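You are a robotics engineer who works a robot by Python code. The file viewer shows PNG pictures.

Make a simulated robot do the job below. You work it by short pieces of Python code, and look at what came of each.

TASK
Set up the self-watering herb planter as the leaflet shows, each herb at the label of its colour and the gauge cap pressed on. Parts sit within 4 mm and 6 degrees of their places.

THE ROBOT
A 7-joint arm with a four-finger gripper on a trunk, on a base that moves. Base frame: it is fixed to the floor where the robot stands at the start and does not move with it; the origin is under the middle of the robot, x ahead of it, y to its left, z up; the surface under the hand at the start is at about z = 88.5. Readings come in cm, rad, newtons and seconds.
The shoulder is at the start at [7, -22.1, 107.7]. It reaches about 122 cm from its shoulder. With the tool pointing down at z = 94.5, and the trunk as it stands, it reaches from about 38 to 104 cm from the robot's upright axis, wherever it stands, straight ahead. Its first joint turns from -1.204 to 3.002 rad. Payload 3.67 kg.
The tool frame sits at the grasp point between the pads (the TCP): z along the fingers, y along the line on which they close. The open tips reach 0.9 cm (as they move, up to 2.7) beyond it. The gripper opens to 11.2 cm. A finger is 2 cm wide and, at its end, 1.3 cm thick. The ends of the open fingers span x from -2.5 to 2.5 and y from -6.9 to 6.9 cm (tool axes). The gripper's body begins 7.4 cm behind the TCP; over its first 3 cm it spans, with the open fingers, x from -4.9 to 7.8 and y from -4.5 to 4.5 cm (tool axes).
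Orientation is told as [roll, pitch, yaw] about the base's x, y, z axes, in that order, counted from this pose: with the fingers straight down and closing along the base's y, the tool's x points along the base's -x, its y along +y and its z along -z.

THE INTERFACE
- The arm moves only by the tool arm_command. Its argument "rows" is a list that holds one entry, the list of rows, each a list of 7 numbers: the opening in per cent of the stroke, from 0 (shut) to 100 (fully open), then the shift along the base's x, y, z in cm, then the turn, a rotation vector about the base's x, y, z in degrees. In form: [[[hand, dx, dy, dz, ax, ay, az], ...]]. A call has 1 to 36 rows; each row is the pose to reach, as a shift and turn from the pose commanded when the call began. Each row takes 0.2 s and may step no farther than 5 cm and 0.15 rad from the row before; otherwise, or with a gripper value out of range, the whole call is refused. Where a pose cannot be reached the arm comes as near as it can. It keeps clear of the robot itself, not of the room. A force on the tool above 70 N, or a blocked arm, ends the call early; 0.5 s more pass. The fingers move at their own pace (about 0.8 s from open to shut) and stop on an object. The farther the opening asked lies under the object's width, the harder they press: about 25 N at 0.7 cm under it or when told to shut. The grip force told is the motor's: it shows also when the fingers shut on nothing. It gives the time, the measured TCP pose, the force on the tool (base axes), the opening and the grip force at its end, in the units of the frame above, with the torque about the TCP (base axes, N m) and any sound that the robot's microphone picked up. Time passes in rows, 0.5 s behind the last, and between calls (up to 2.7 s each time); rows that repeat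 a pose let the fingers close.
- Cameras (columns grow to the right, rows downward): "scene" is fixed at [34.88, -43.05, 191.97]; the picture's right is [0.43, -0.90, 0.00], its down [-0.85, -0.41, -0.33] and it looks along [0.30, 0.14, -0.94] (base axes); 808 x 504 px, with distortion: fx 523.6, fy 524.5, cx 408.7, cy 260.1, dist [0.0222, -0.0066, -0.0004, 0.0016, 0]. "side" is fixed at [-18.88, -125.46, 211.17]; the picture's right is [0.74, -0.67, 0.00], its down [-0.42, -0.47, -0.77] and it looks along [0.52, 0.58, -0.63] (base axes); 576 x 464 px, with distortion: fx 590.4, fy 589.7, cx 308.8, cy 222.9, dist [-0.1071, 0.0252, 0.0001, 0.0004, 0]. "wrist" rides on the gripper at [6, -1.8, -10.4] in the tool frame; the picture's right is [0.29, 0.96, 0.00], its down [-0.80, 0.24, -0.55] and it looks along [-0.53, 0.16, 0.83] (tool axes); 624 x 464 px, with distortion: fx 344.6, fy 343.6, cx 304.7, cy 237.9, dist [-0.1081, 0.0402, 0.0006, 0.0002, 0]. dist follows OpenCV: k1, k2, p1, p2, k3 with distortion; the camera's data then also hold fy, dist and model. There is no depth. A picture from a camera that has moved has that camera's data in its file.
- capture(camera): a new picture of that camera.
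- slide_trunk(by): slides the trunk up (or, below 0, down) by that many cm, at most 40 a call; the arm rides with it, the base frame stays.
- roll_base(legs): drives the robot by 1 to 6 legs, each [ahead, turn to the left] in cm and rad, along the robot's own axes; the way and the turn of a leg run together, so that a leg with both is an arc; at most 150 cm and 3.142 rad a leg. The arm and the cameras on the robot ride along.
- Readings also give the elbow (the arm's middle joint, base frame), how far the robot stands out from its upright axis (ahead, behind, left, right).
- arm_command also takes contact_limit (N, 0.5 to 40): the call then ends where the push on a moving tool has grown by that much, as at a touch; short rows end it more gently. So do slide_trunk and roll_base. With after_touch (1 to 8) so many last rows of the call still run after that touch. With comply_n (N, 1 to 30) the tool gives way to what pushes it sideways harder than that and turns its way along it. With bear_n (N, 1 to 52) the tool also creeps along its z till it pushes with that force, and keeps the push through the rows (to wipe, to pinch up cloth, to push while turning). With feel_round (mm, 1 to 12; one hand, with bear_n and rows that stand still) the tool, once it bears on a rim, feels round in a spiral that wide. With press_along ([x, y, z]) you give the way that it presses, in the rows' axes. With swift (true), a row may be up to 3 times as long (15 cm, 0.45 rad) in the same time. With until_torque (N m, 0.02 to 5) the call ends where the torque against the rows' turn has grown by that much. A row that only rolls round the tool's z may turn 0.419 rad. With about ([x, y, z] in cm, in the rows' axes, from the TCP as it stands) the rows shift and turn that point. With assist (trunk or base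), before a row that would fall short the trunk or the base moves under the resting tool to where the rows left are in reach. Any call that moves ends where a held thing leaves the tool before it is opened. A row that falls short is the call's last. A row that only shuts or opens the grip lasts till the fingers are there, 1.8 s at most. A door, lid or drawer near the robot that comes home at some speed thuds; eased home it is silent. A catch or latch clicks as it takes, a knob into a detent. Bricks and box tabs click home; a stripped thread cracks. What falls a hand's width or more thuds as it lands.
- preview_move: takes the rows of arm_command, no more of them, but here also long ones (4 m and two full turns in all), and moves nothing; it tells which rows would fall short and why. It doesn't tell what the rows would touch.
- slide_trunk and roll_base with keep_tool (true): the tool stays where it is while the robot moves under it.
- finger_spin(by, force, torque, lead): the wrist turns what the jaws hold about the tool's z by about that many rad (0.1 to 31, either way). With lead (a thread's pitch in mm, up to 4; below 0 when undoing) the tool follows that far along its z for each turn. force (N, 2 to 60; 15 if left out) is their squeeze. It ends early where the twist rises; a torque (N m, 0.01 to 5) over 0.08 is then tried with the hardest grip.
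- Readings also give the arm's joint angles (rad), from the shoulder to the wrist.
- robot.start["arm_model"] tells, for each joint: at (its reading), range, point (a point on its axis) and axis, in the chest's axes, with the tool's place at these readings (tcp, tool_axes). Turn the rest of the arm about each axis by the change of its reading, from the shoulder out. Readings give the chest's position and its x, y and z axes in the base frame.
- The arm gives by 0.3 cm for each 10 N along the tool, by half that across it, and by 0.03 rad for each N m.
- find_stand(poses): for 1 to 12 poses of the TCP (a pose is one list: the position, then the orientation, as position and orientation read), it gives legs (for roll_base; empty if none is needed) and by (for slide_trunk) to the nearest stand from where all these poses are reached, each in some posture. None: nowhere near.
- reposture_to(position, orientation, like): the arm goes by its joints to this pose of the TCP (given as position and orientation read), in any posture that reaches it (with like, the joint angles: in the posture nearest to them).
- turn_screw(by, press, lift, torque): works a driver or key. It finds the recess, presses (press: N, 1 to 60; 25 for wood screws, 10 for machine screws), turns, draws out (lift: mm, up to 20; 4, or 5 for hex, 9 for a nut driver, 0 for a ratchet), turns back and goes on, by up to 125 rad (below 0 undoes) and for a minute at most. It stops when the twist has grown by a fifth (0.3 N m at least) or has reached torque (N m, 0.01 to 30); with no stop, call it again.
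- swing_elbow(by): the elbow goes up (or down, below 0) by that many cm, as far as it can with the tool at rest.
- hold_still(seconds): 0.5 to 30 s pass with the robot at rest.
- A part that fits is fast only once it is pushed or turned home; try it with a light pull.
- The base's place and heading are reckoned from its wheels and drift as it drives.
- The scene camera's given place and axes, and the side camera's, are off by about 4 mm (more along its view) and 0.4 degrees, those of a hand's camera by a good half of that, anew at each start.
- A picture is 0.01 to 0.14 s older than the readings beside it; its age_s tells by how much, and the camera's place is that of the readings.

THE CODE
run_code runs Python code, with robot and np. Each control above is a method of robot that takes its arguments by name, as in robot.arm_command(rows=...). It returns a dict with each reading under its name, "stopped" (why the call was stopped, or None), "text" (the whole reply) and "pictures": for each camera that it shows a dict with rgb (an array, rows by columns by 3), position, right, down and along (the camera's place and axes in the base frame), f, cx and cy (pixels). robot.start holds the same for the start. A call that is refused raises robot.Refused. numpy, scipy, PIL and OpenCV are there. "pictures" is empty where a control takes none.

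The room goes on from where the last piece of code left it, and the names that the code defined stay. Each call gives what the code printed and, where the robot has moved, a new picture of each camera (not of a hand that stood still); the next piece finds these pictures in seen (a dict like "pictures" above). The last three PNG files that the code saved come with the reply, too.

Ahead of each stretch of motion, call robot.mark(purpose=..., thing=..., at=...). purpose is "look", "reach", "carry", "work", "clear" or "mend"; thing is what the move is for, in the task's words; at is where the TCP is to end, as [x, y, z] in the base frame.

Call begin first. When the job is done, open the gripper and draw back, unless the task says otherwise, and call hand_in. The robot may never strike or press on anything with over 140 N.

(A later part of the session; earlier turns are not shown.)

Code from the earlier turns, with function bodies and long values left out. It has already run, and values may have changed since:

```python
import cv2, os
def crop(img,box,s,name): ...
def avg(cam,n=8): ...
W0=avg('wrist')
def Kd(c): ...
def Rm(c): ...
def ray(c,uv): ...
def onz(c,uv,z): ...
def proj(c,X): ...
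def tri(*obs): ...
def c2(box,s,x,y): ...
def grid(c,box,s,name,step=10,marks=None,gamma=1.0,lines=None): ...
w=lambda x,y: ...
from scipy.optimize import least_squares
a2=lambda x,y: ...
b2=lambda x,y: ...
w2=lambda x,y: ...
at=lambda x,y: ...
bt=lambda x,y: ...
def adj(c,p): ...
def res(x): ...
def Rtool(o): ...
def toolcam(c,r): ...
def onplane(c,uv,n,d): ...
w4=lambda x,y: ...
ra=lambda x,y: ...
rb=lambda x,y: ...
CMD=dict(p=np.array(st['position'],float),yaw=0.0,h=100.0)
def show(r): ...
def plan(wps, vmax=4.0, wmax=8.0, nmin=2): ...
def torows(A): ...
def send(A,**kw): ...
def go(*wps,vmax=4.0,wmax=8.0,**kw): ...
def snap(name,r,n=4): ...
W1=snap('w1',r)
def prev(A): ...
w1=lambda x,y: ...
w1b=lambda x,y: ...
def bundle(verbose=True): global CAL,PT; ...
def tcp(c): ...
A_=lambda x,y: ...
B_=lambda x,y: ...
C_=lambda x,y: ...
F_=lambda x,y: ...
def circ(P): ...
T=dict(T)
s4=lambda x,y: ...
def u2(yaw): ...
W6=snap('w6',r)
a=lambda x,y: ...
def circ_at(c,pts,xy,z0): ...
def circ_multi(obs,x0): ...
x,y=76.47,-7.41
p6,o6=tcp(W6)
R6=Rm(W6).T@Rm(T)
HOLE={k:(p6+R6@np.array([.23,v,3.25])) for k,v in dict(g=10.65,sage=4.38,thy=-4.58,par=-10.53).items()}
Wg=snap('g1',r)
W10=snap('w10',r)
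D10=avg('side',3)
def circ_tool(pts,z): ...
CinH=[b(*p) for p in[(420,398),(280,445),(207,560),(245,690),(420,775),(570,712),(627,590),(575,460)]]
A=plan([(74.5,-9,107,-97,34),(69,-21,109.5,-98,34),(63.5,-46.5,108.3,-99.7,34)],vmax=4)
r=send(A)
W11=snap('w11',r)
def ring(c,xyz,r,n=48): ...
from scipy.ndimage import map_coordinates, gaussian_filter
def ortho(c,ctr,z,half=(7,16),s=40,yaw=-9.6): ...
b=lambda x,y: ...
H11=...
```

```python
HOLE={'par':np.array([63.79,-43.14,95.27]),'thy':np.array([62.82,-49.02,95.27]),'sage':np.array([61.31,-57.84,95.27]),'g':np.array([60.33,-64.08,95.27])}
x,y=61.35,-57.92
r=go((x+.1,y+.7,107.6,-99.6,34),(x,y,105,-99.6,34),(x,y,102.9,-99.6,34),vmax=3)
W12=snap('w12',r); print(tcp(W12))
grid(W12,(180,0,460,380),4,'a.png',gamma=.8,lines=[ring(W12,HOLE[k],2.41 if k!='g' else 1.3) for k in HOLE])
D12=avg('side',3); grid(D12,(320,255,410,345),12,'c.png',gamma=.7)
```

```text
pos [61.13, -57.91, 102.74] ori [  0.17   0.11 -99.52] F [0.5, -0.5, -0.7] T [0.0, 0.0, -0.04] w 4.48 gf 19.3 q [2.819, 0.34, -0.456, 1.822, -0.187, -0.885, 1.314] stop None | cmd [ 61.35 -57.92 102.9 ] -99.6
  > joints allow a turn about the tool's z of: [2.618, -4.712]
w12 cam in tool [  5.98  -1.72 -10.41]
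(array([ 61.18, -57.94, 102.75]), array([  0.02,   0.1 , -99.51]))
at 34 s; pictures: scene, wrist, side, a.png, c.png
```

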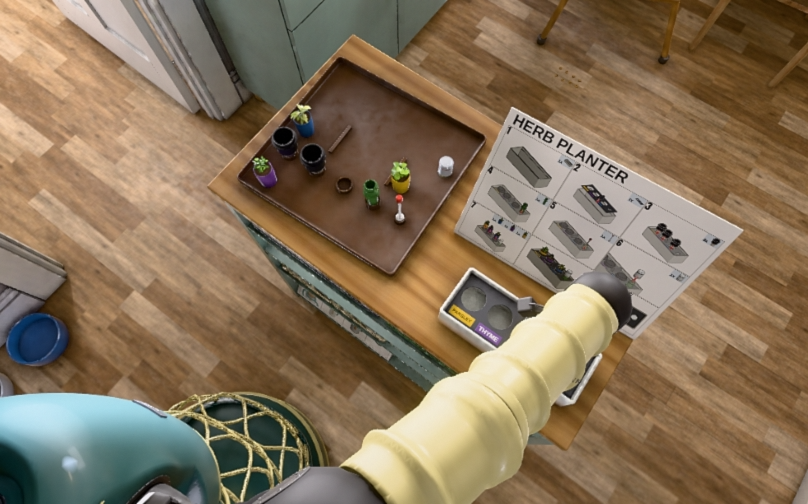

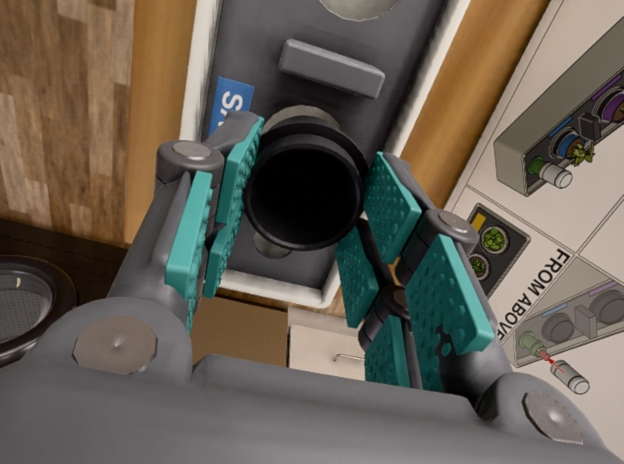

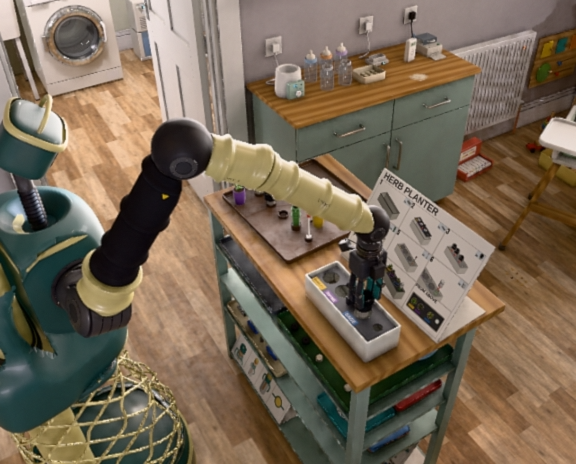

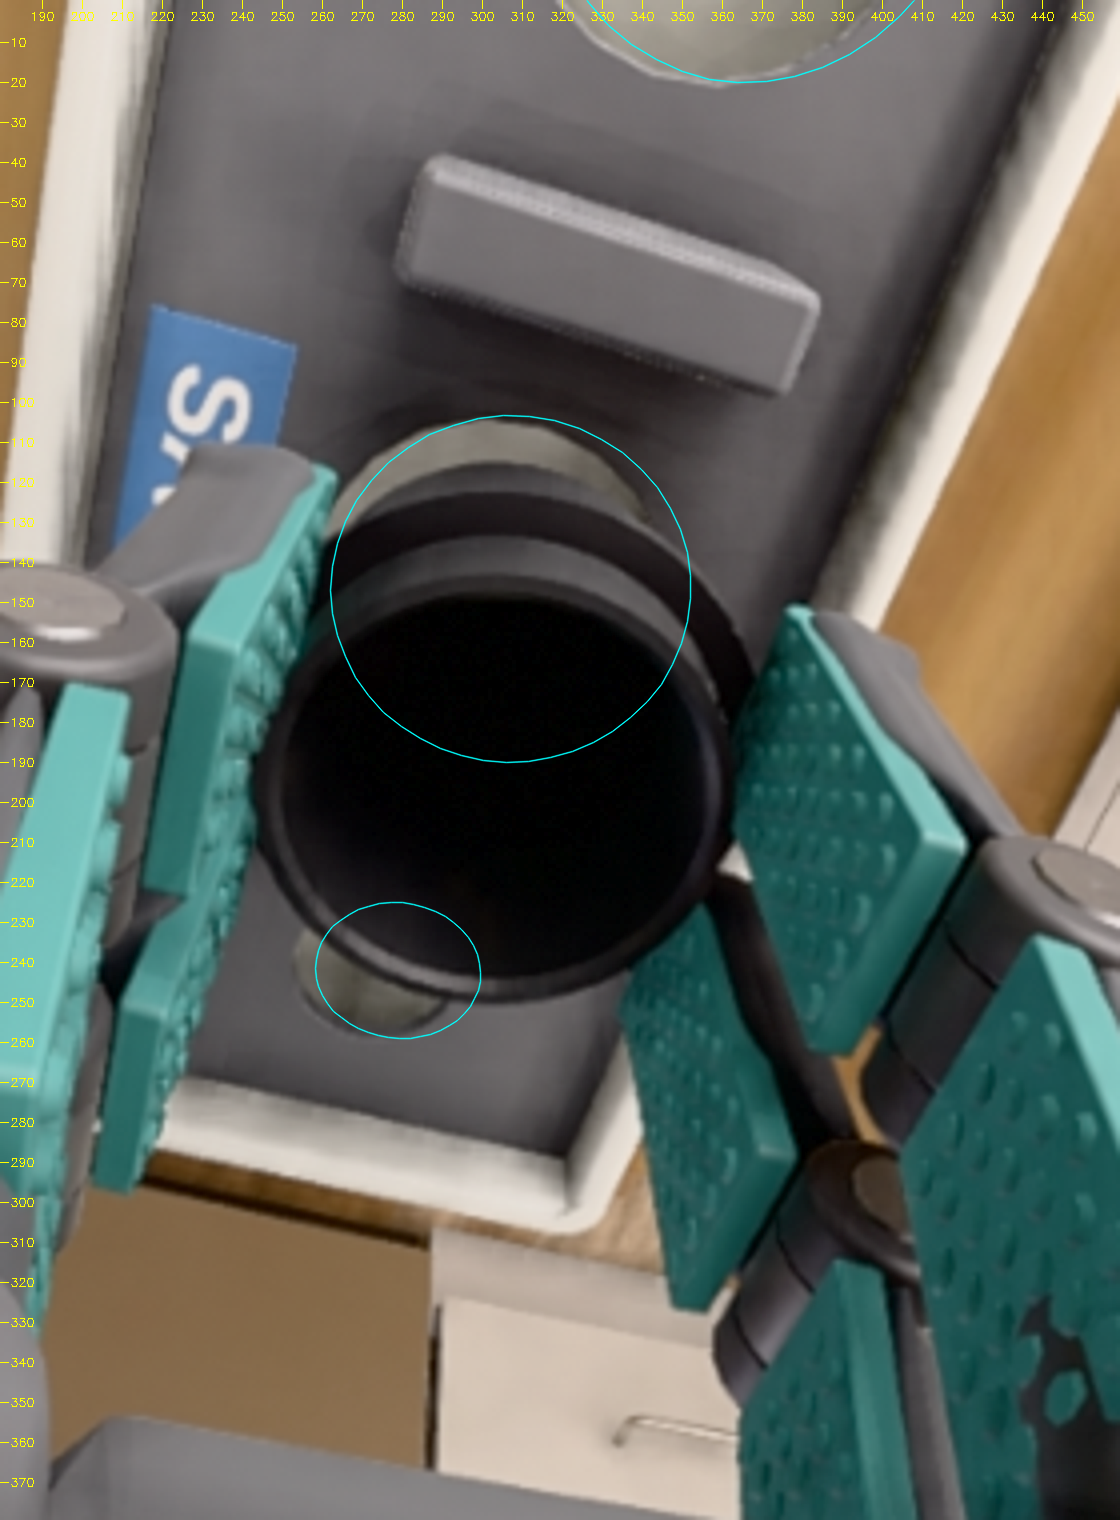

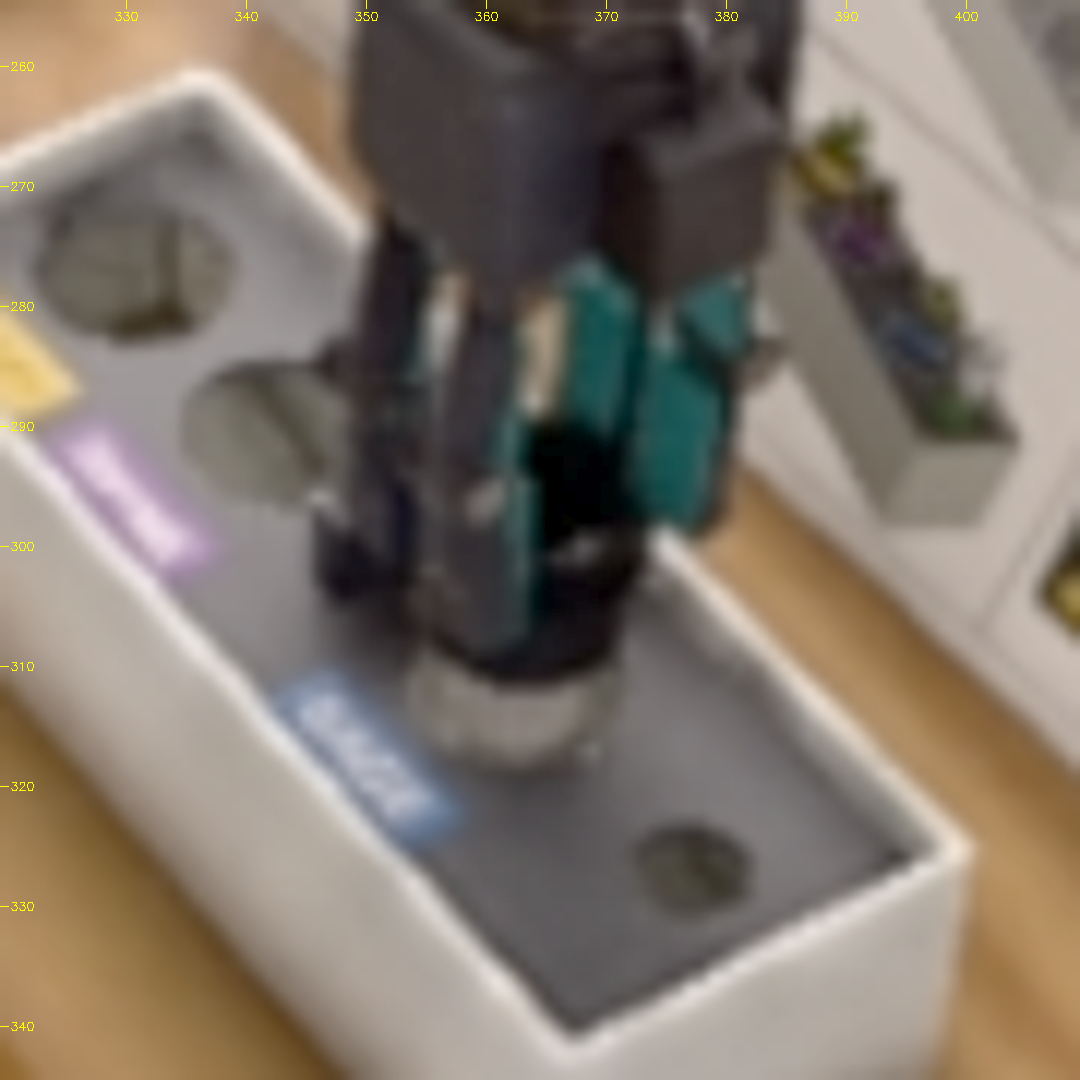

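```python
ALONG=dict(par=10.53,thy=4.58,sage=-4.38,g=-10.68); RAD=dict(par=2.42,thy=2.42,sage=2.42,g=1.31)
def deckfit(c,H,z=95.27,rad=RAD):
    def f(p):
        U=u2(p[2]); return np.concatenate([np.linalg.norm(onz(c,v,z)[:,:2]-(p[:2]+ALONG[k]*U[1]),axis=1)-rad[k] for k,v in H.items()]+[[(p[2]+9.4)*.05]])
    s=least_squares(f,[62,-53.5,-9.5]); p=s.x; U=u2(p[2]); print('deck',p,round(s.fun.std(),3))
    return {k:np.r_[p[:2]+ALONG[k]*U[1],z] for k in ALONG}
def intool(c,X):
    p,o=tcp(c); R=Rm(c).T@Rm(T); return R.T@(np.array(X)-p)
H12={'thy':[b(*p) for p in[(556,3),(600,50),(660,78),(720,87),(800,72),(870,35),(900,3)]],'sage':[b(*p) for p in[(330,515),(375,455),(440,422),(500,417),(570,432),(645,505)]],'g':[b(*p) for p in[(305,930),(294,965),(320,1018),(380,1036),(430,1022),(450,1003)]]}
h=deckfit(W12,H12); print(h,intool(W12,h['sage']))
print(deckfit(W11,H11))
```

```text
deck [ 61.81 -53.6   -9.92] 0.035
{'par': array([ 63.62, -43.23,  95.27]), 'thy': array([ 62.6 , -49.09,  95.27]), 'sage': array([ 61.06, -57.92,  95.27]), 'g': array([ 59.97, -64.12,  95.27])} [-0.02 -0.13  7.48]
deck [ 62.06 -53.52  -9.39] 0.043
{'par': array([ 63.78, -43.13,  95.27]), 'thy': array([ 62.81, -49.  ,  95.27]), 'sage': array([ 61.35, -57.84,  95.27]), 'g': array([ 60.32, -64.06,  95.27])}
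at 34 s; pictures: none, as the robot has not moved
```

```python
x,y=CMD['p'][0]-.07,CMD['p'][1]-.08
A=[[x,y,z,-99.6,34] for z in (102.4,101.9,101.4,100.9,100.4,99.9,99.4,98.9,98.5,98.2,97.95,97.7,97.5)]
r=send(A,contact_limit=3.5)
W13=snap('w13',r); print(tcp(W13))
grid(W13,(180,0,460,380),4,'a.png',gamma=.7)
D13=avg('side',3); grid(D13,(320,255,410,345),12,'c.png',gamma=.7)
```

```text
pos [61.15, -57.98, 98.22] ori [  0.17   0.11 -99.52] F [-0.2, 0.4, -0.2] T [0.02, -0.01, 0.02] w 4.48 gf 19.7 q [2.763, 0.36, -0.456, 1.85, -0.183, -0.798, 1.307] stop stopped in row 12: the force on the tool changed by as much as was asked; the commanded pose now lies on the row's line, as far along as the tool got | cmd [ 61.15 -57.98  98.22] -99.522769014224
  > joints allow a turn about the tool's z of: [2.793, -5.061]
  > stopped in row 12: the force on the tool changed by as much as was asked; the commanded pose now lies on the row's line, as far along as the tool got
w13 cam in tool [  6.03  -1.79 -10.12]
(array([ 61.17, -57.95,  97.94]), array([  0.12,   0.1 , -99.43]))
at 36 s; pictures: scene, wrist, side, a.png, c.png
```

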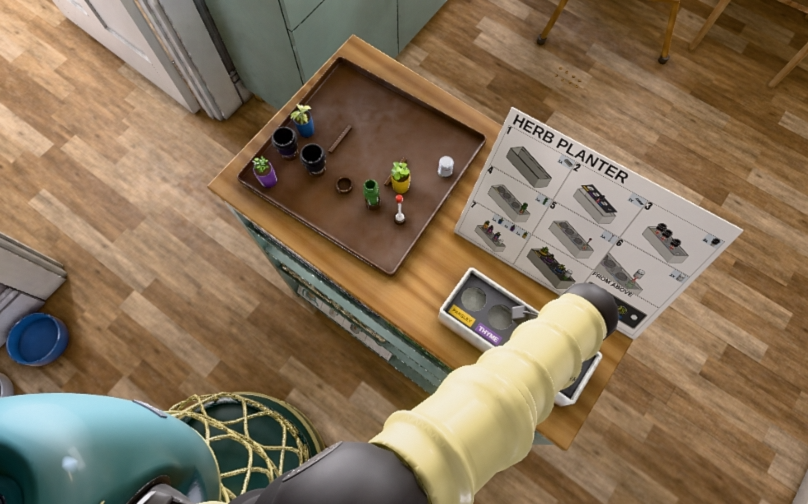

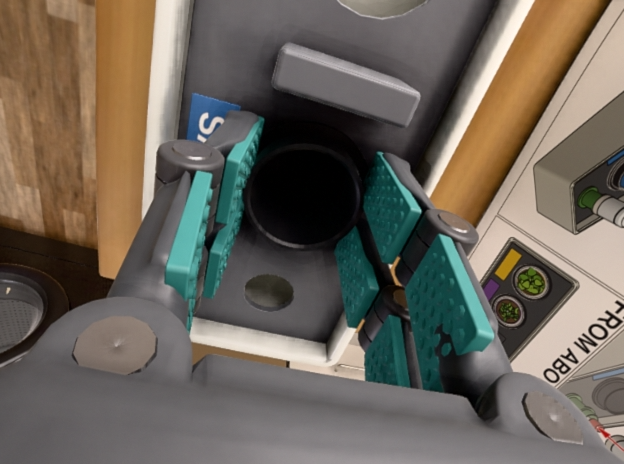

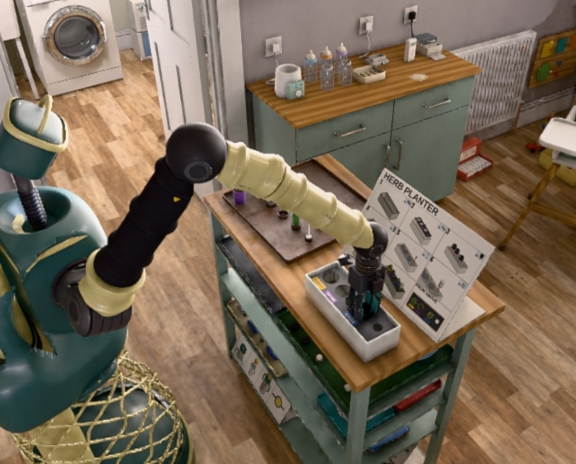

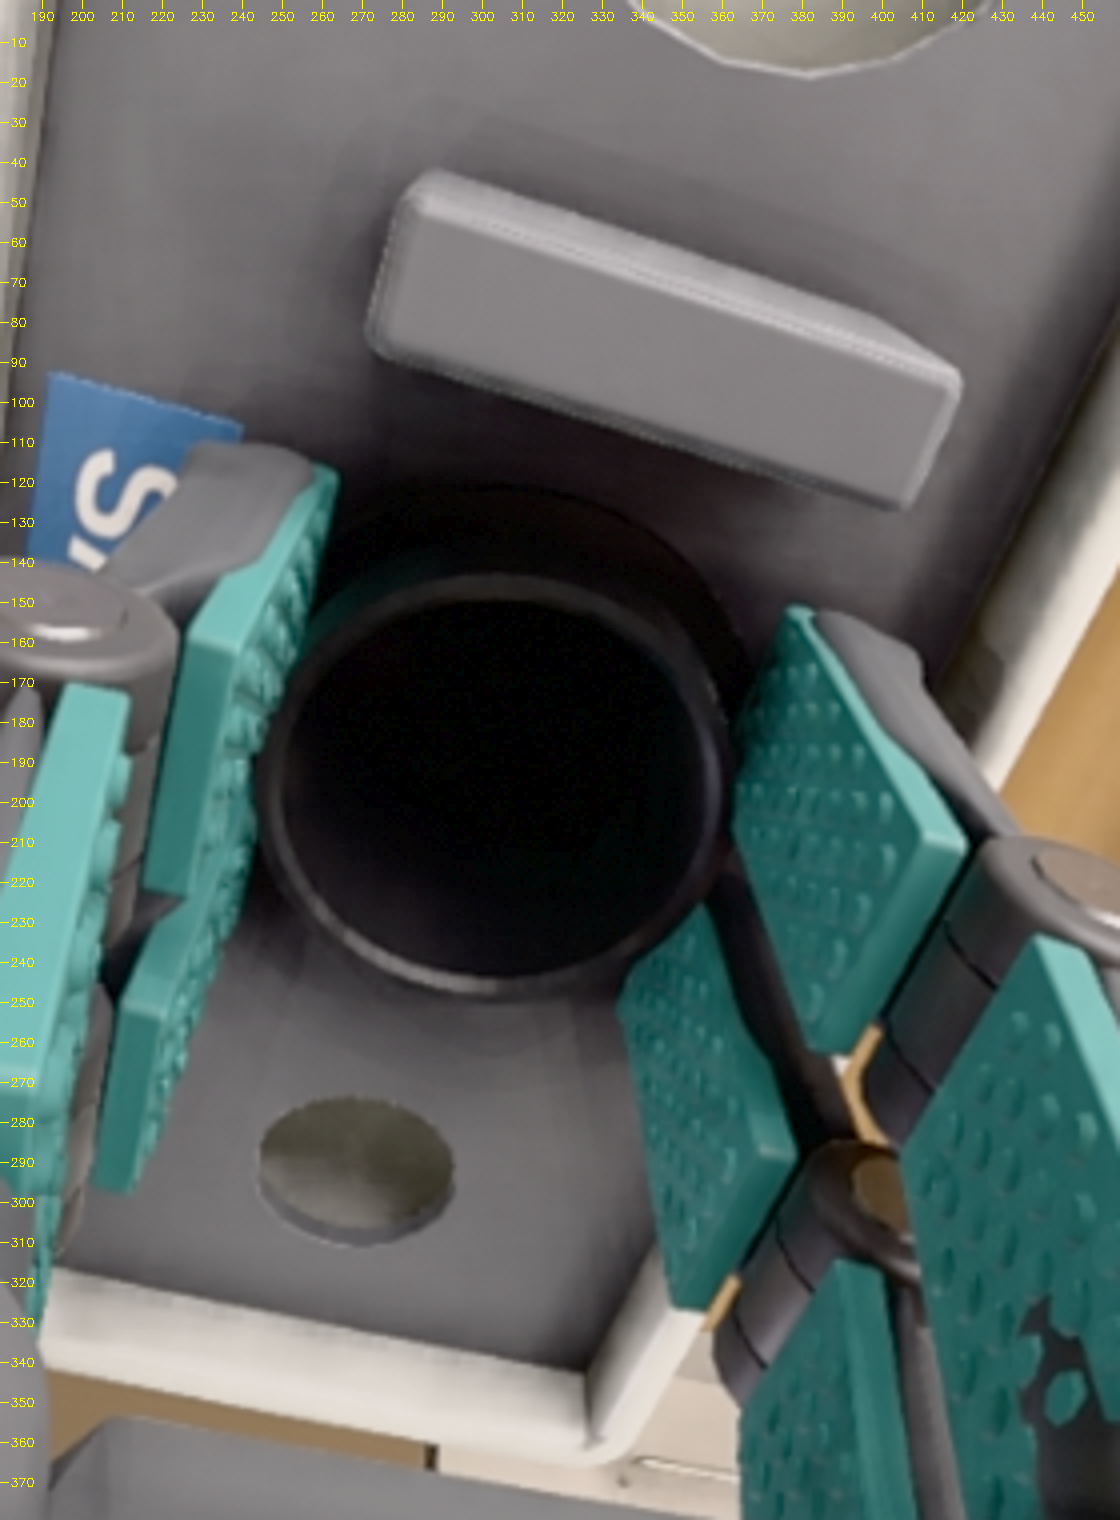

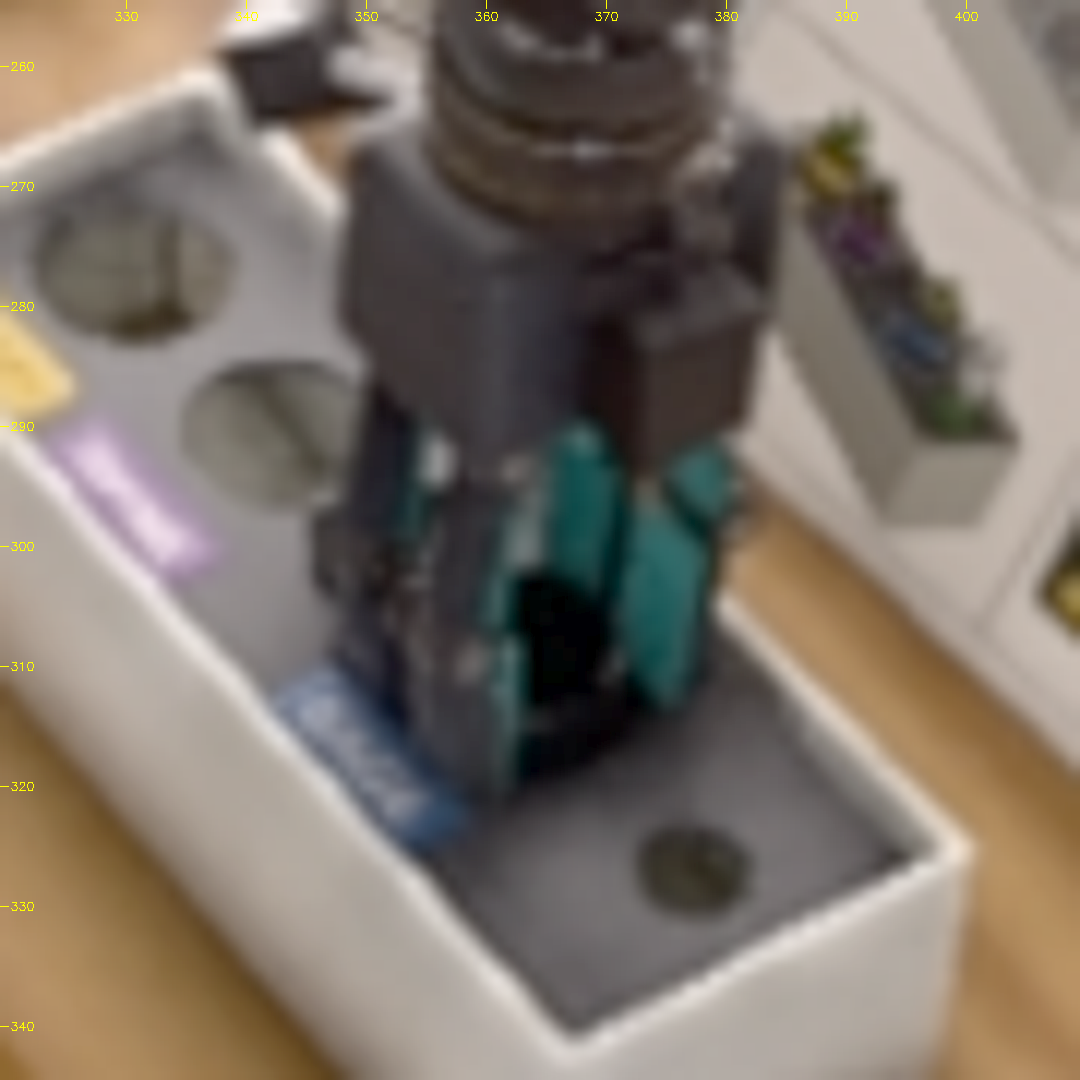

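```python
def autocirc(c,ctr,z,r,sign=1,win=.45,ang=None,ch=None,fixr=False,tol=.06):
    img=c['f32']; L=np.log(img.mean(2)+12) if ch is None else ch(img)
    teal=cv2.dilate(((img[...,1]-img[...,0]>22)&(img[...,2]-img[...,0]>15)&(abs(img[...,1]-img[...,2])<30)).astype(np.uint8),np.ones((5,5)))
    ctr=np.array(ctr[:2],float)
    for it in range(3):
        th=np.radians(np.arange(0,360,5) if ang is None else ang); rs=np.arange(r-win,r+win,.01); pts=[]
        for t in th:
            d=np.array([np.cos(t),np.sin(t)]); uv=proj(c,np.c_[ctr+rs[:,None]*d,np.full(len(rs),z)])
            if uv.min()<1 or uv[:,0].max()>622 or uv[:,1].max()>462: continue
            pr=map_coordinates(L,[uv[:,1],uv[:,0]],order=1); g=sign*np.gradient(gaussian_filter(pr,3)); i=np.argmax(g[3:-3])+3
            if teal[int(uv[i,1]),int(uv[i,0])]: continue
            pts.append(np.r_[ctr+rs[i]*d,g[i]])
        pts=np.array(pts)
        f=lambda p:np.r_[np.linalg.norm(pts[:,:2]-p[:2],axis=1)-p[2]]
        best=None; rng=np.random.default_rng(0)
        for k in range(300):
            cc,rr,_=circ(pts[rng.choice(len(pts),3,replace=False)])
            if abs(rr-r)>(.08 if fixr else .25): continue
            inl=abs(f(np.r_[cc,rr]))<tol*.7
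            if best is None or inl.sum()>best.sum(): best=inl
        P_=pts[best]
        s=least_squares(lambda p:np.r_[np.linalg.norm(P_[:,:2]-p[:2],axis=1)-p[2],(p[2]-r)*(5 if fixr else .01)],[*ctr,r]); ctr=s.x[:2]; win=max(.2,win*.6)
    print('circle',ctr.round(2),'r',s.x[2].round(3),'inl',best.sum(),'/',len(pts),'sd',s.fun.std().round(3))
    return np.r_[ctr,z],s.x[2],proj(c,np.c_[P_[:,:2],np.full(len(P_),z)])
CMD['p']=np.array([x,y,98.12]); CMD['yaw']=-99.6
robot.mark(purpose='clear',thing='first wick cup',at=[x,y,102])
r=send([[x,y,98.12,-99.6,45],[x,y,98.9,-99.6,45],[x,y,100.3,-99.6,45],[x,y+.1,102.3,-99.6,46]])
robot.mark(purpose='reach',thing='second wick cup',at=[77.4,-.15,97.6])
r=go((63.5,-48,105.5,-99.3,50),(71,-18,106,-98,54),(76.8,-2,104,-97,52),(77.45,-.15,100.1,-97,48),vmax=4.4)
W14=snap('w14',r); print(tcp(W14))
cB,rr,m=autocirc(W14,(77.43,-.15),95.88,2.05); print(intool(W14,cB))
grid(W14,(200,0,440,330),4,'a.png',gamma=.6,marks=m)
S14=avg('scene',3); grid(S14,(430,258,610,414),7,'b.png',gamma=.7)
```

```text
pos [61.24, -58.07, 102.23] ori [  0.17   0.11 -99.52] F [1.0, -0.3, -0.8] T [0.01, 0.0, 0.01] w 5.04 gf 0.1 q [2.806, 0.333, -0.463, 1.822, -0.168, -0.873, 1.297] stop None | cmd [ 61.28 -57.9  102.3 ] -99.6
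  > joints allow a turn about the tool's z of: [2.618, -4.712]
pos [77.31, -0.19, 100.12] ori [ -0.23   0.   -97.12] F [-0.5, 0.5, 0.2] T [-0.01, -0.06, 0.01] w 5.39 gf 0.2 q [2.559, -0.216, 0.204, 1.599, 0.084, -0.934, 1.936] stop None | cmd [ 77.45  -0.15 100.1 ] -97.0
  > joints allow a turn about the tool's z of: [0.0, -5.76]
w14 cam in tool [  6.04  -1.84 -10.25]
(array([77.28, -0.13, 99.97]), array([ -0.19,   0.04, -97.14]))
circle [77.28 -0.  ] r 2.07 inl 70 / 72 sd 0.011
[0.13 0.01 4.09]
at 42 s; pictures: scene, wrist, side, a.png, b.png
```

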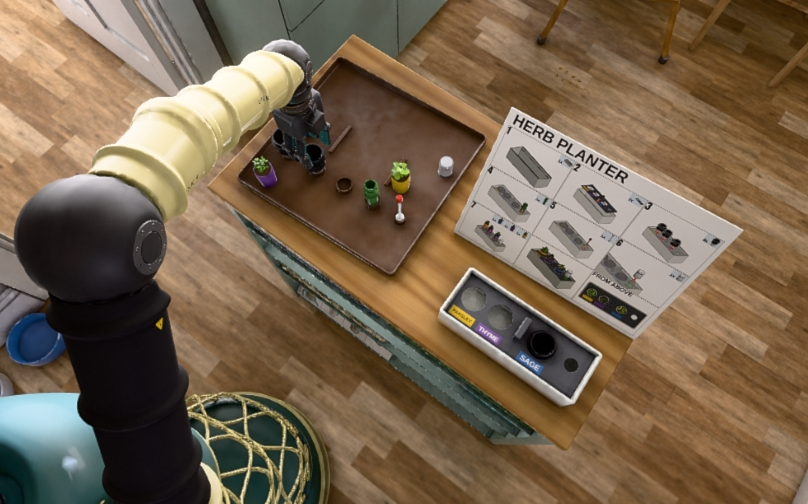

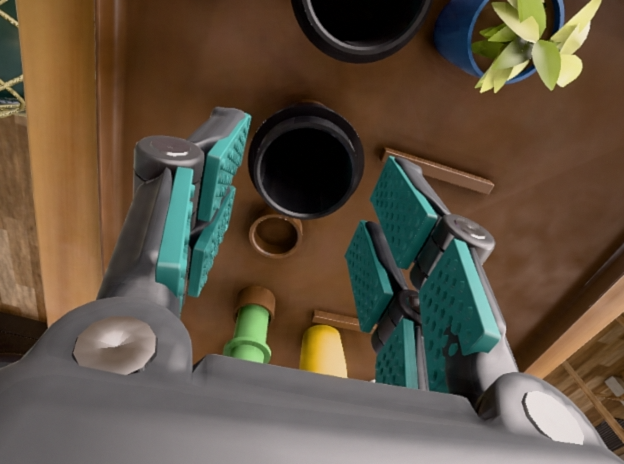

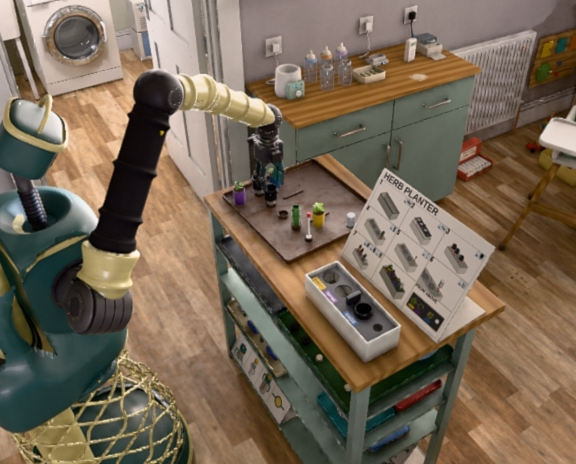

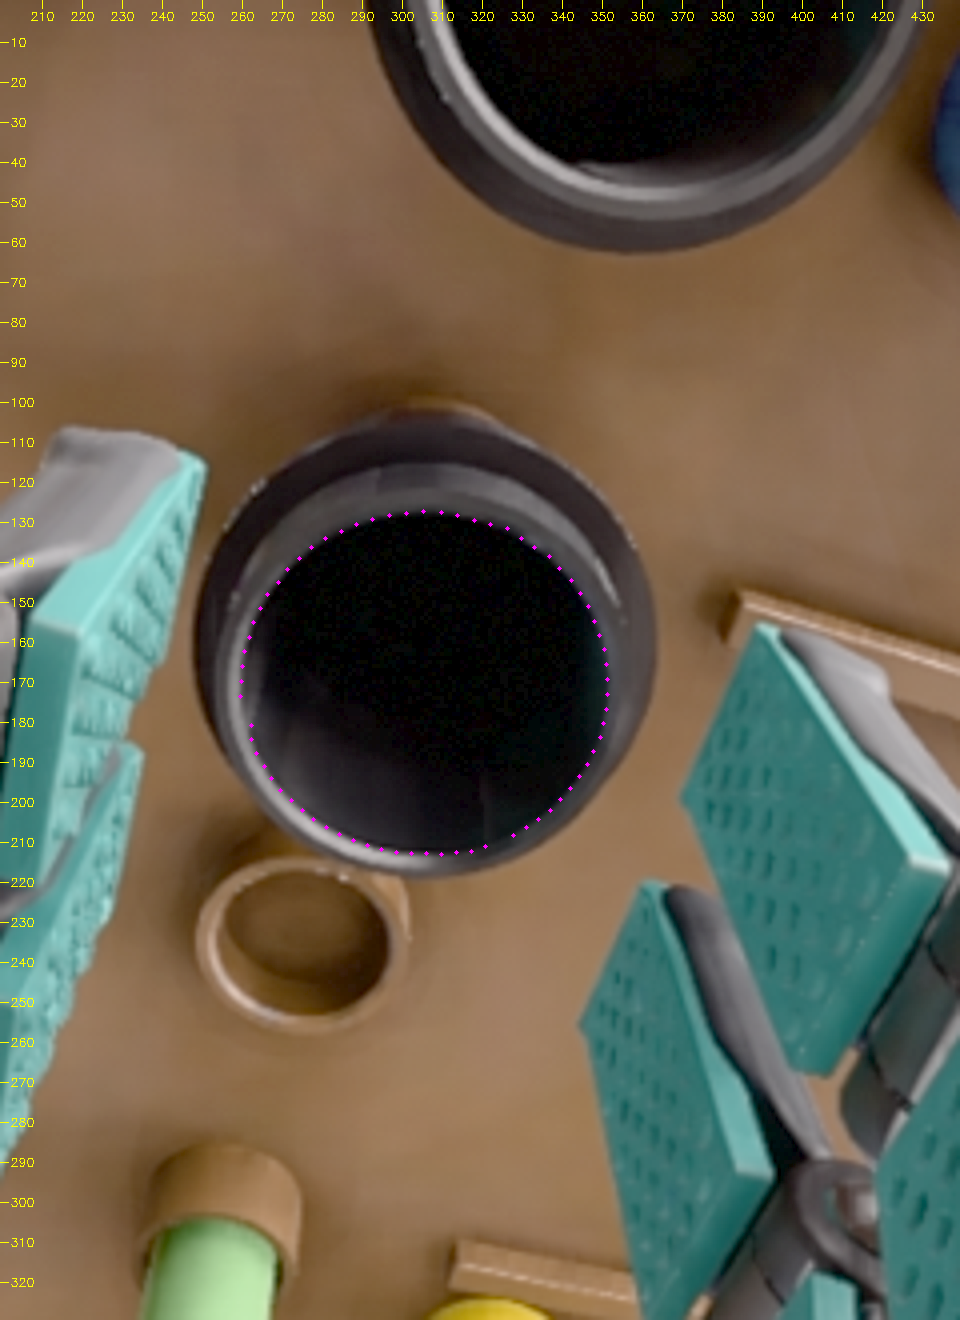

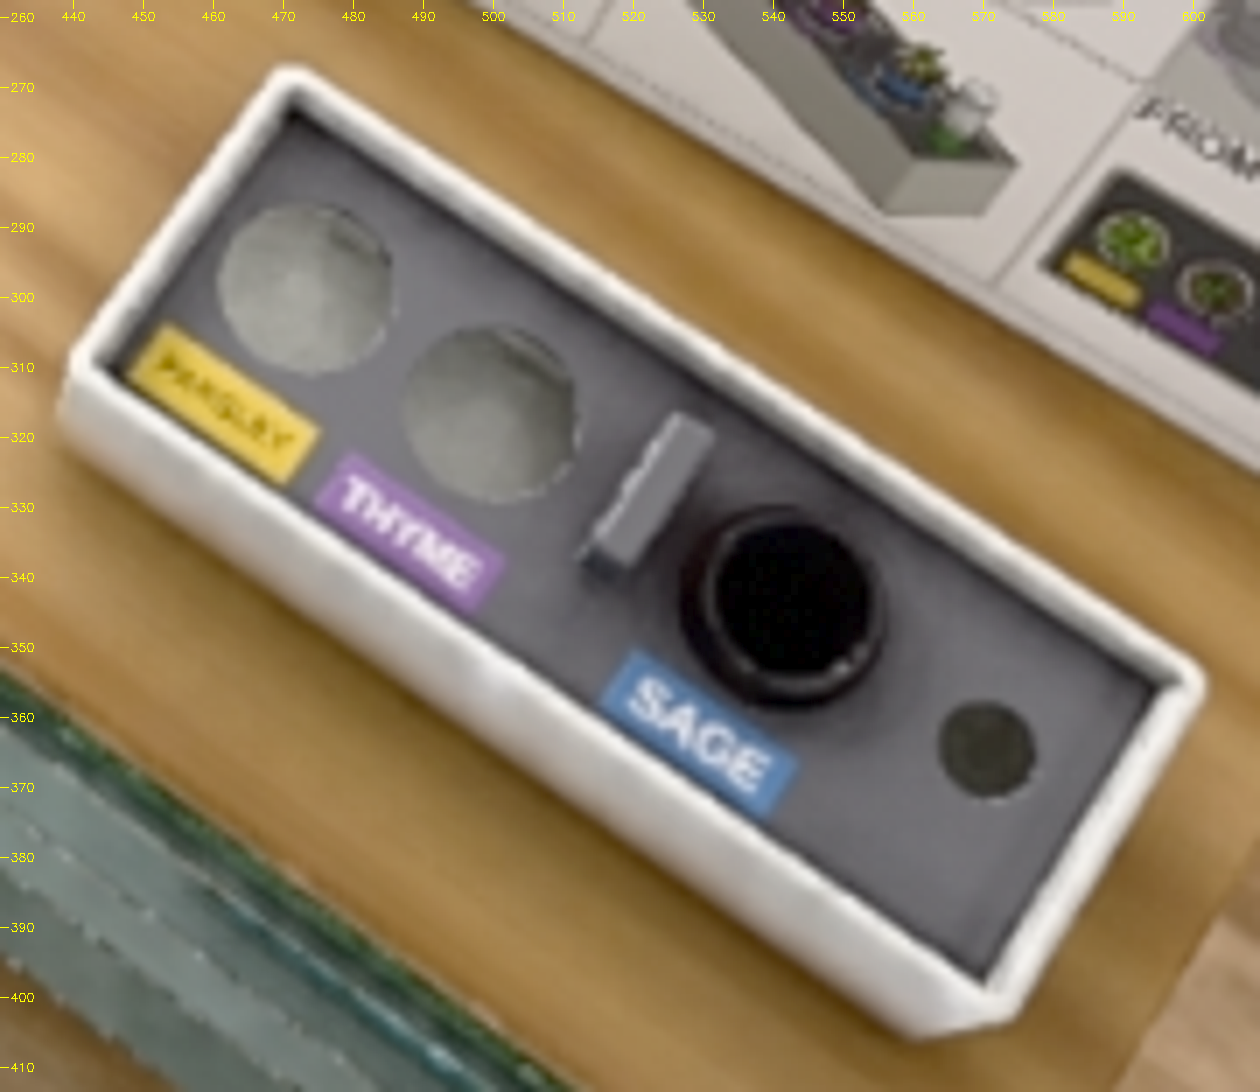

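```python
x,y=CMD['p'][0]+.02,CMD['p'][1]+.03
r=send([[x,y,99.4,-97,45],[x,y,98.6,-97,45],[x,y,98.0,-97,45],[x,y,97.66,-97,45],[x,y,97.66,-97,34]])
Wg=snap('g2',r); print(tcp(Wg))
pg,_=tcp(Wg); cg,rr,m=autocirc(Wg,pg,95.88,2.05); INH=intool(Wg,cg); print('in hand',INH)
if 4.3<r['gripper_width']<4.65 and abs(INH[0])<.3:
    robot.mark(purpose='carry',thing='second wick cup',at=[62.8,-49.05,98.1])
    X,Y=62.87,-49.12
    r=go((x,y,101,-97,34),(75.5,-2,106.5,-97,34),(69,-19,109.3,-98,34),(63.6,-44,107.8,-99.6,34),(X,Y,104.6,-99.6,34),(X,Y,102.9,-99.6,34),vmax=3.8)
    W15=snap('w15',r); print(tcp(W15))
    grid(W15,(180,0,460,380),4,'a.png',gamma=.8,lines=[ring(W15,HOLE[k],2.41 if k!='g' else 1.3) for k in HOLE])
```

```text
pos [77.36, -0.18, 97.64] ori [ -0.23   0.11 -97.12] F [-0.1, 0.2, 0.3] T [0.03, -0.01, 0.0] w 4.48 gf 19.1 q [2.531, -0.223, 0.199, 1.607, 0.087, -0.897, 1.93] stop None | cmd [77.47 -0.12 97.66] -97.0
  > joints allow a turn about the tool's z of: [0.0, -5.76]
g2 cam in tool [  5.99  -1.75 -10.28]
(array([77.39, -0.18, 97.51]), array([ -0.29,   0.17, -97.13]))
circle [77.32 -0.09] r 2.076 inl 71 / 72 sd 0.016
in hand [ 0.08 -0.08  1.63]
pos [62.86, -49.27, 102.82] ori [  0.06   0.23 -99.47] F [0.3, 0.6, -0.9] T [-0.02, -0.01, -0.01] w 4.48 gf 19.6 q [2.836, 0.323, -0.305, 1.895, -0.26, -0.867, 1.51] stop None | cmd [ 62.87 -49.12 102.9 ] -99.6
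  > joints allow a turn about the tool's z of: [2.269, -5.236]
w15 cam in tool [  6.07  -1.95 -10.16]
(array([ 62.71, -49.17, 102.57]), array([ -0.05,   0.23, -99.39]))
at 49 s; pictures: scene, wrist, side, a.png
```

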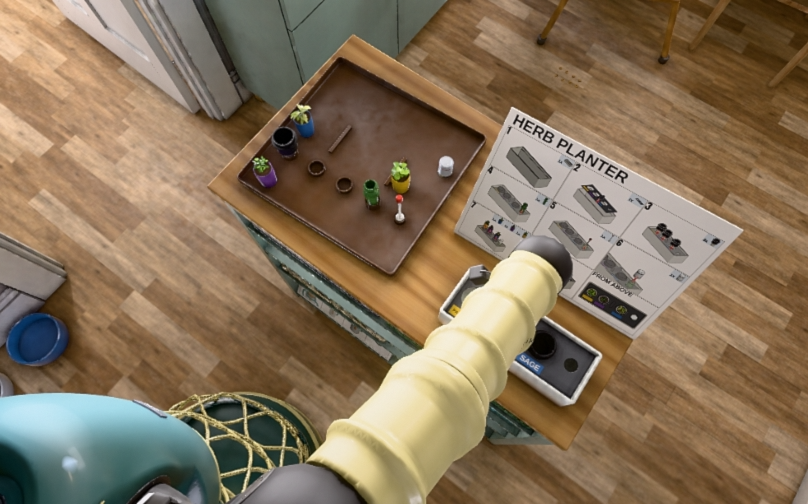

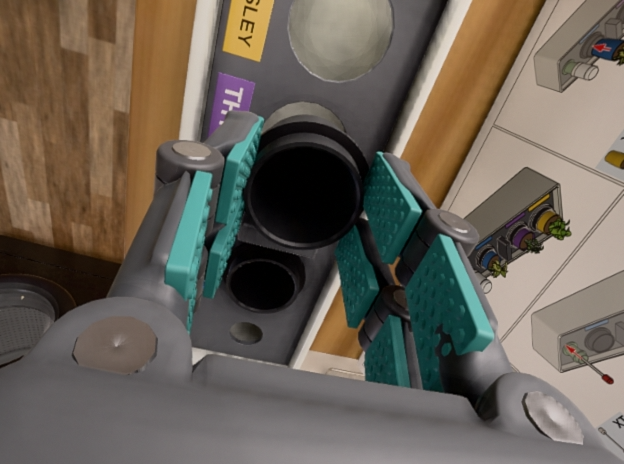

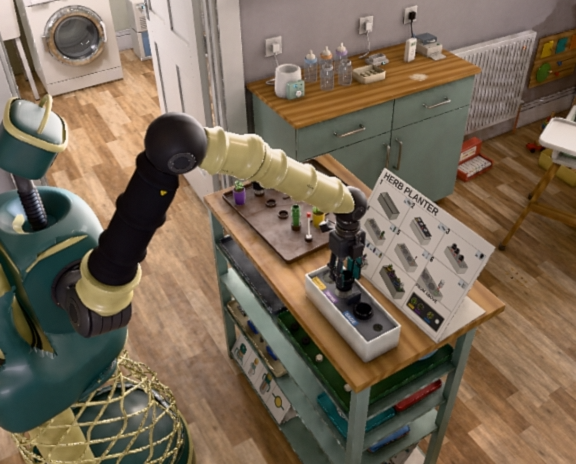

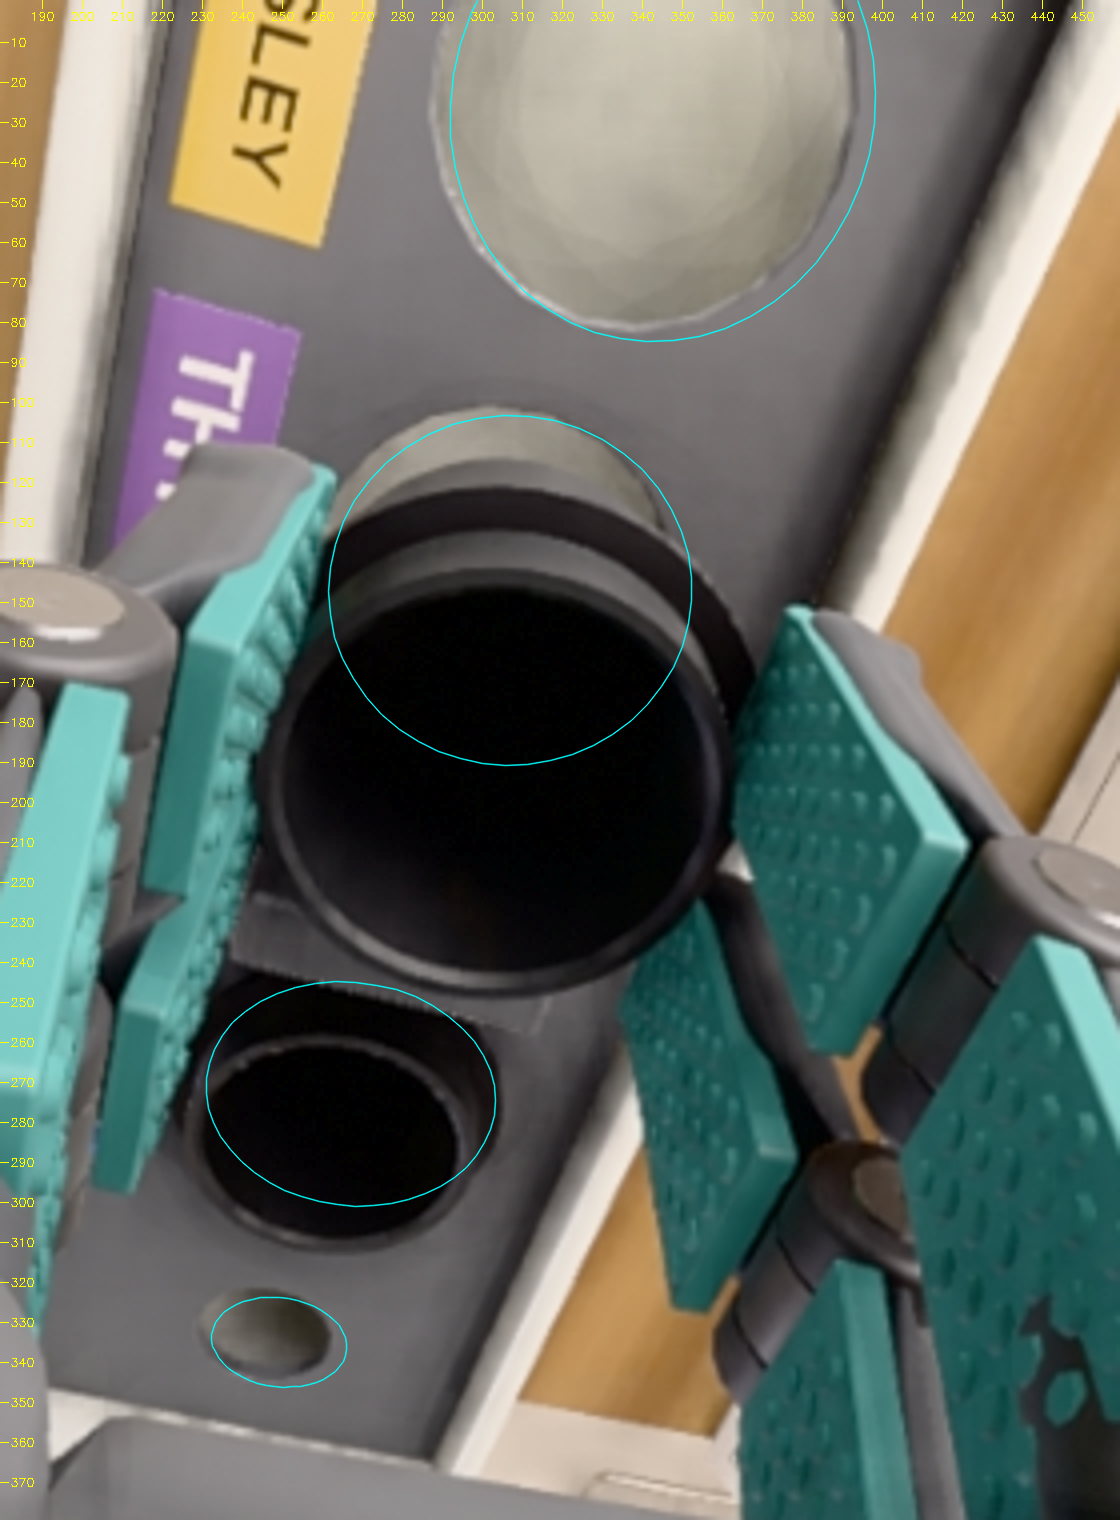

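```python
H15={'par':[b(*p) for p in[(440,30),(430,110),(447,195),(520,293),(635,331),(760,292),(835,195),(857,100),(838,8)]],'thy':[b(*p) for p in[(330,510),(385,440),(490,404),(580,425),(640,480),(662,520)]],'g':[b(*p) for p in[(265,1290),(198,1328),(265,1380),(333,1340)]]}
h=deckfit(W15,H15); ht=intool(W15,h['thy']); print(h,ht)
def tool2base(d,yaw): return (Rtool([0,0,np.radians(yaw)])@np.r_[d[:2],0])[:2]
d=tool2base(ht-INH,-99.6); print(d)
if np.linalg.norm(d)<.3:
    x,y=CMD['p'][:2]+d*.8
    A=[[x,y,z,-99.6,34] for z in (102.4,101.9,101.4,100.9,100.4,99.9,99.4,98.9,98.5,98.2,97.95,97.7,97.5)]
    r=send(A,contact_limit=3.5)
    W16=snap('w16',r); print(tcp(W16))
    grid(W16,(180,0,460,380),3,'a.png',gamma=.7)
```

```text
deck [ 61.83 -53.44  -9.48] 0.028
{'par': array([ 63.56, -43.06,  95.27]), 'thy': array([ 62.58, -48.93,  95.27]), 'sage': array([ 61.1 , -57.77,  95.27]), 'g': array([ 60.07, -63.98,  95.27])} [ 0.19 -0.17  7.31]
[-0.07  0.13]
pos [62.65, -49.15, 98.11] ori [ -0.06   0.23 -99.47] F [-0.3, 0.0, 1.4] T [0.06, 0.01, 0.01] w 4.48 gf 20.1 q [2.78, 0.34, -0.304, 1.925, -0.272, -0.782, 1.518] stop stopped in row 12: the force on the tool changed by as much as was asked; the commanded pose now lies on the row's line, as far along as the tool got | cmd [ 62.65 -49.15  98.11] -99.46547323471091
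  > joints allow a turn about the tool's z of: [2.443, -5.236]
  > stopped in row 12: the force on the tool changed by as much as was asked; the commanded pose now lies on the row's line, as far along as the tool got
w16 cam in tool [  6.05  -1.48 -10.24]
(array([ 62.99, -49.17,  97.97]), array([ -0.09,   0.11, -99.29]))
at 52 s; pictures: scene, wrist, side, a.png
```

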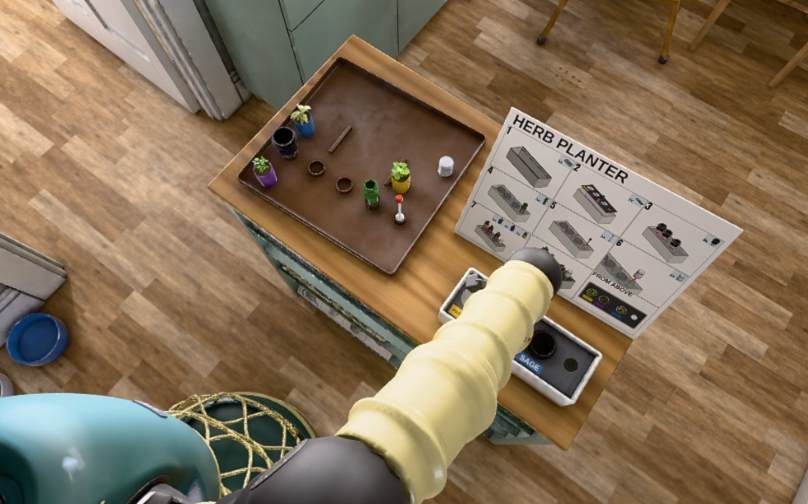

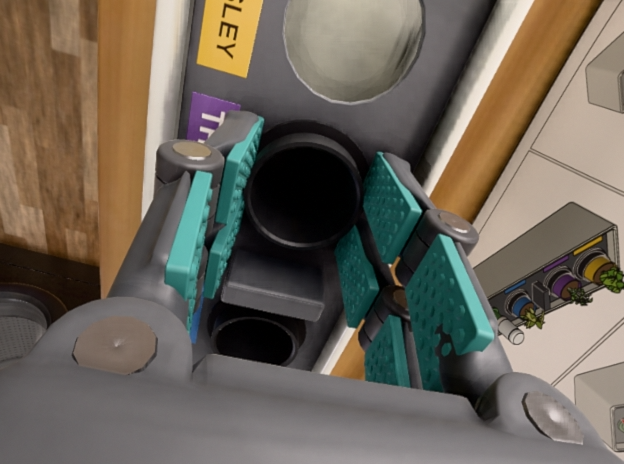

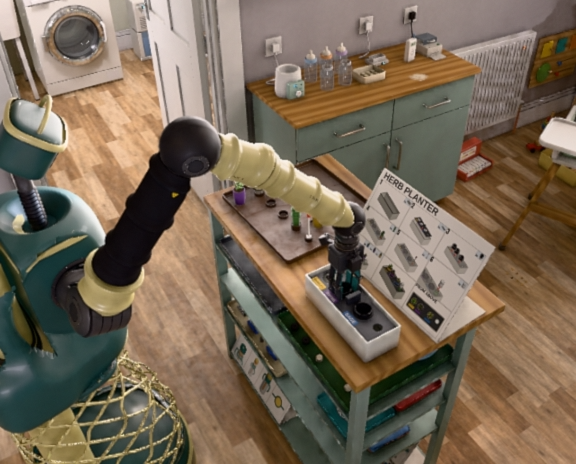

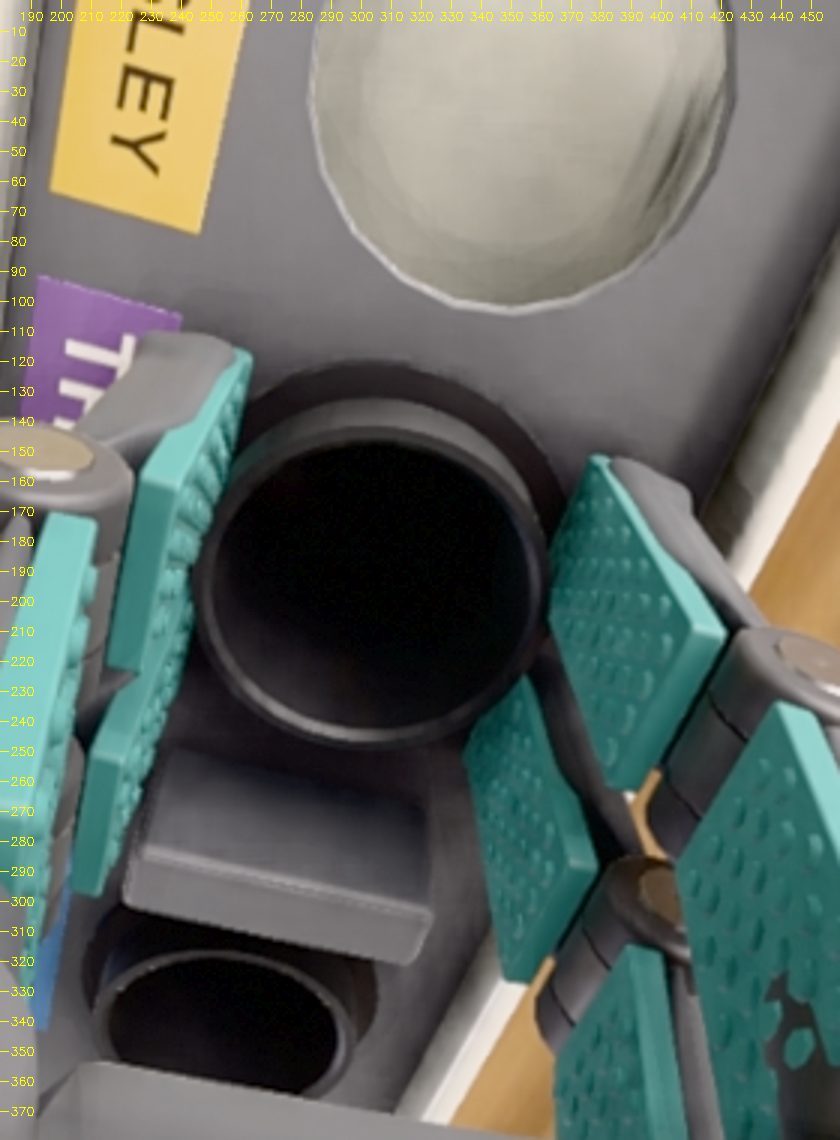

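```python
grid(W14,(420,0,624,110),6,'a.png',gamma=.8)
grid(W1,(390,105,490,200),10,'b.png',gamma=.8)
grid(W0,(245,245,295,300),16,'c.png',gamma=.8)
```

```text
at 52 s; pictures: a.png, b.png, c.png
```

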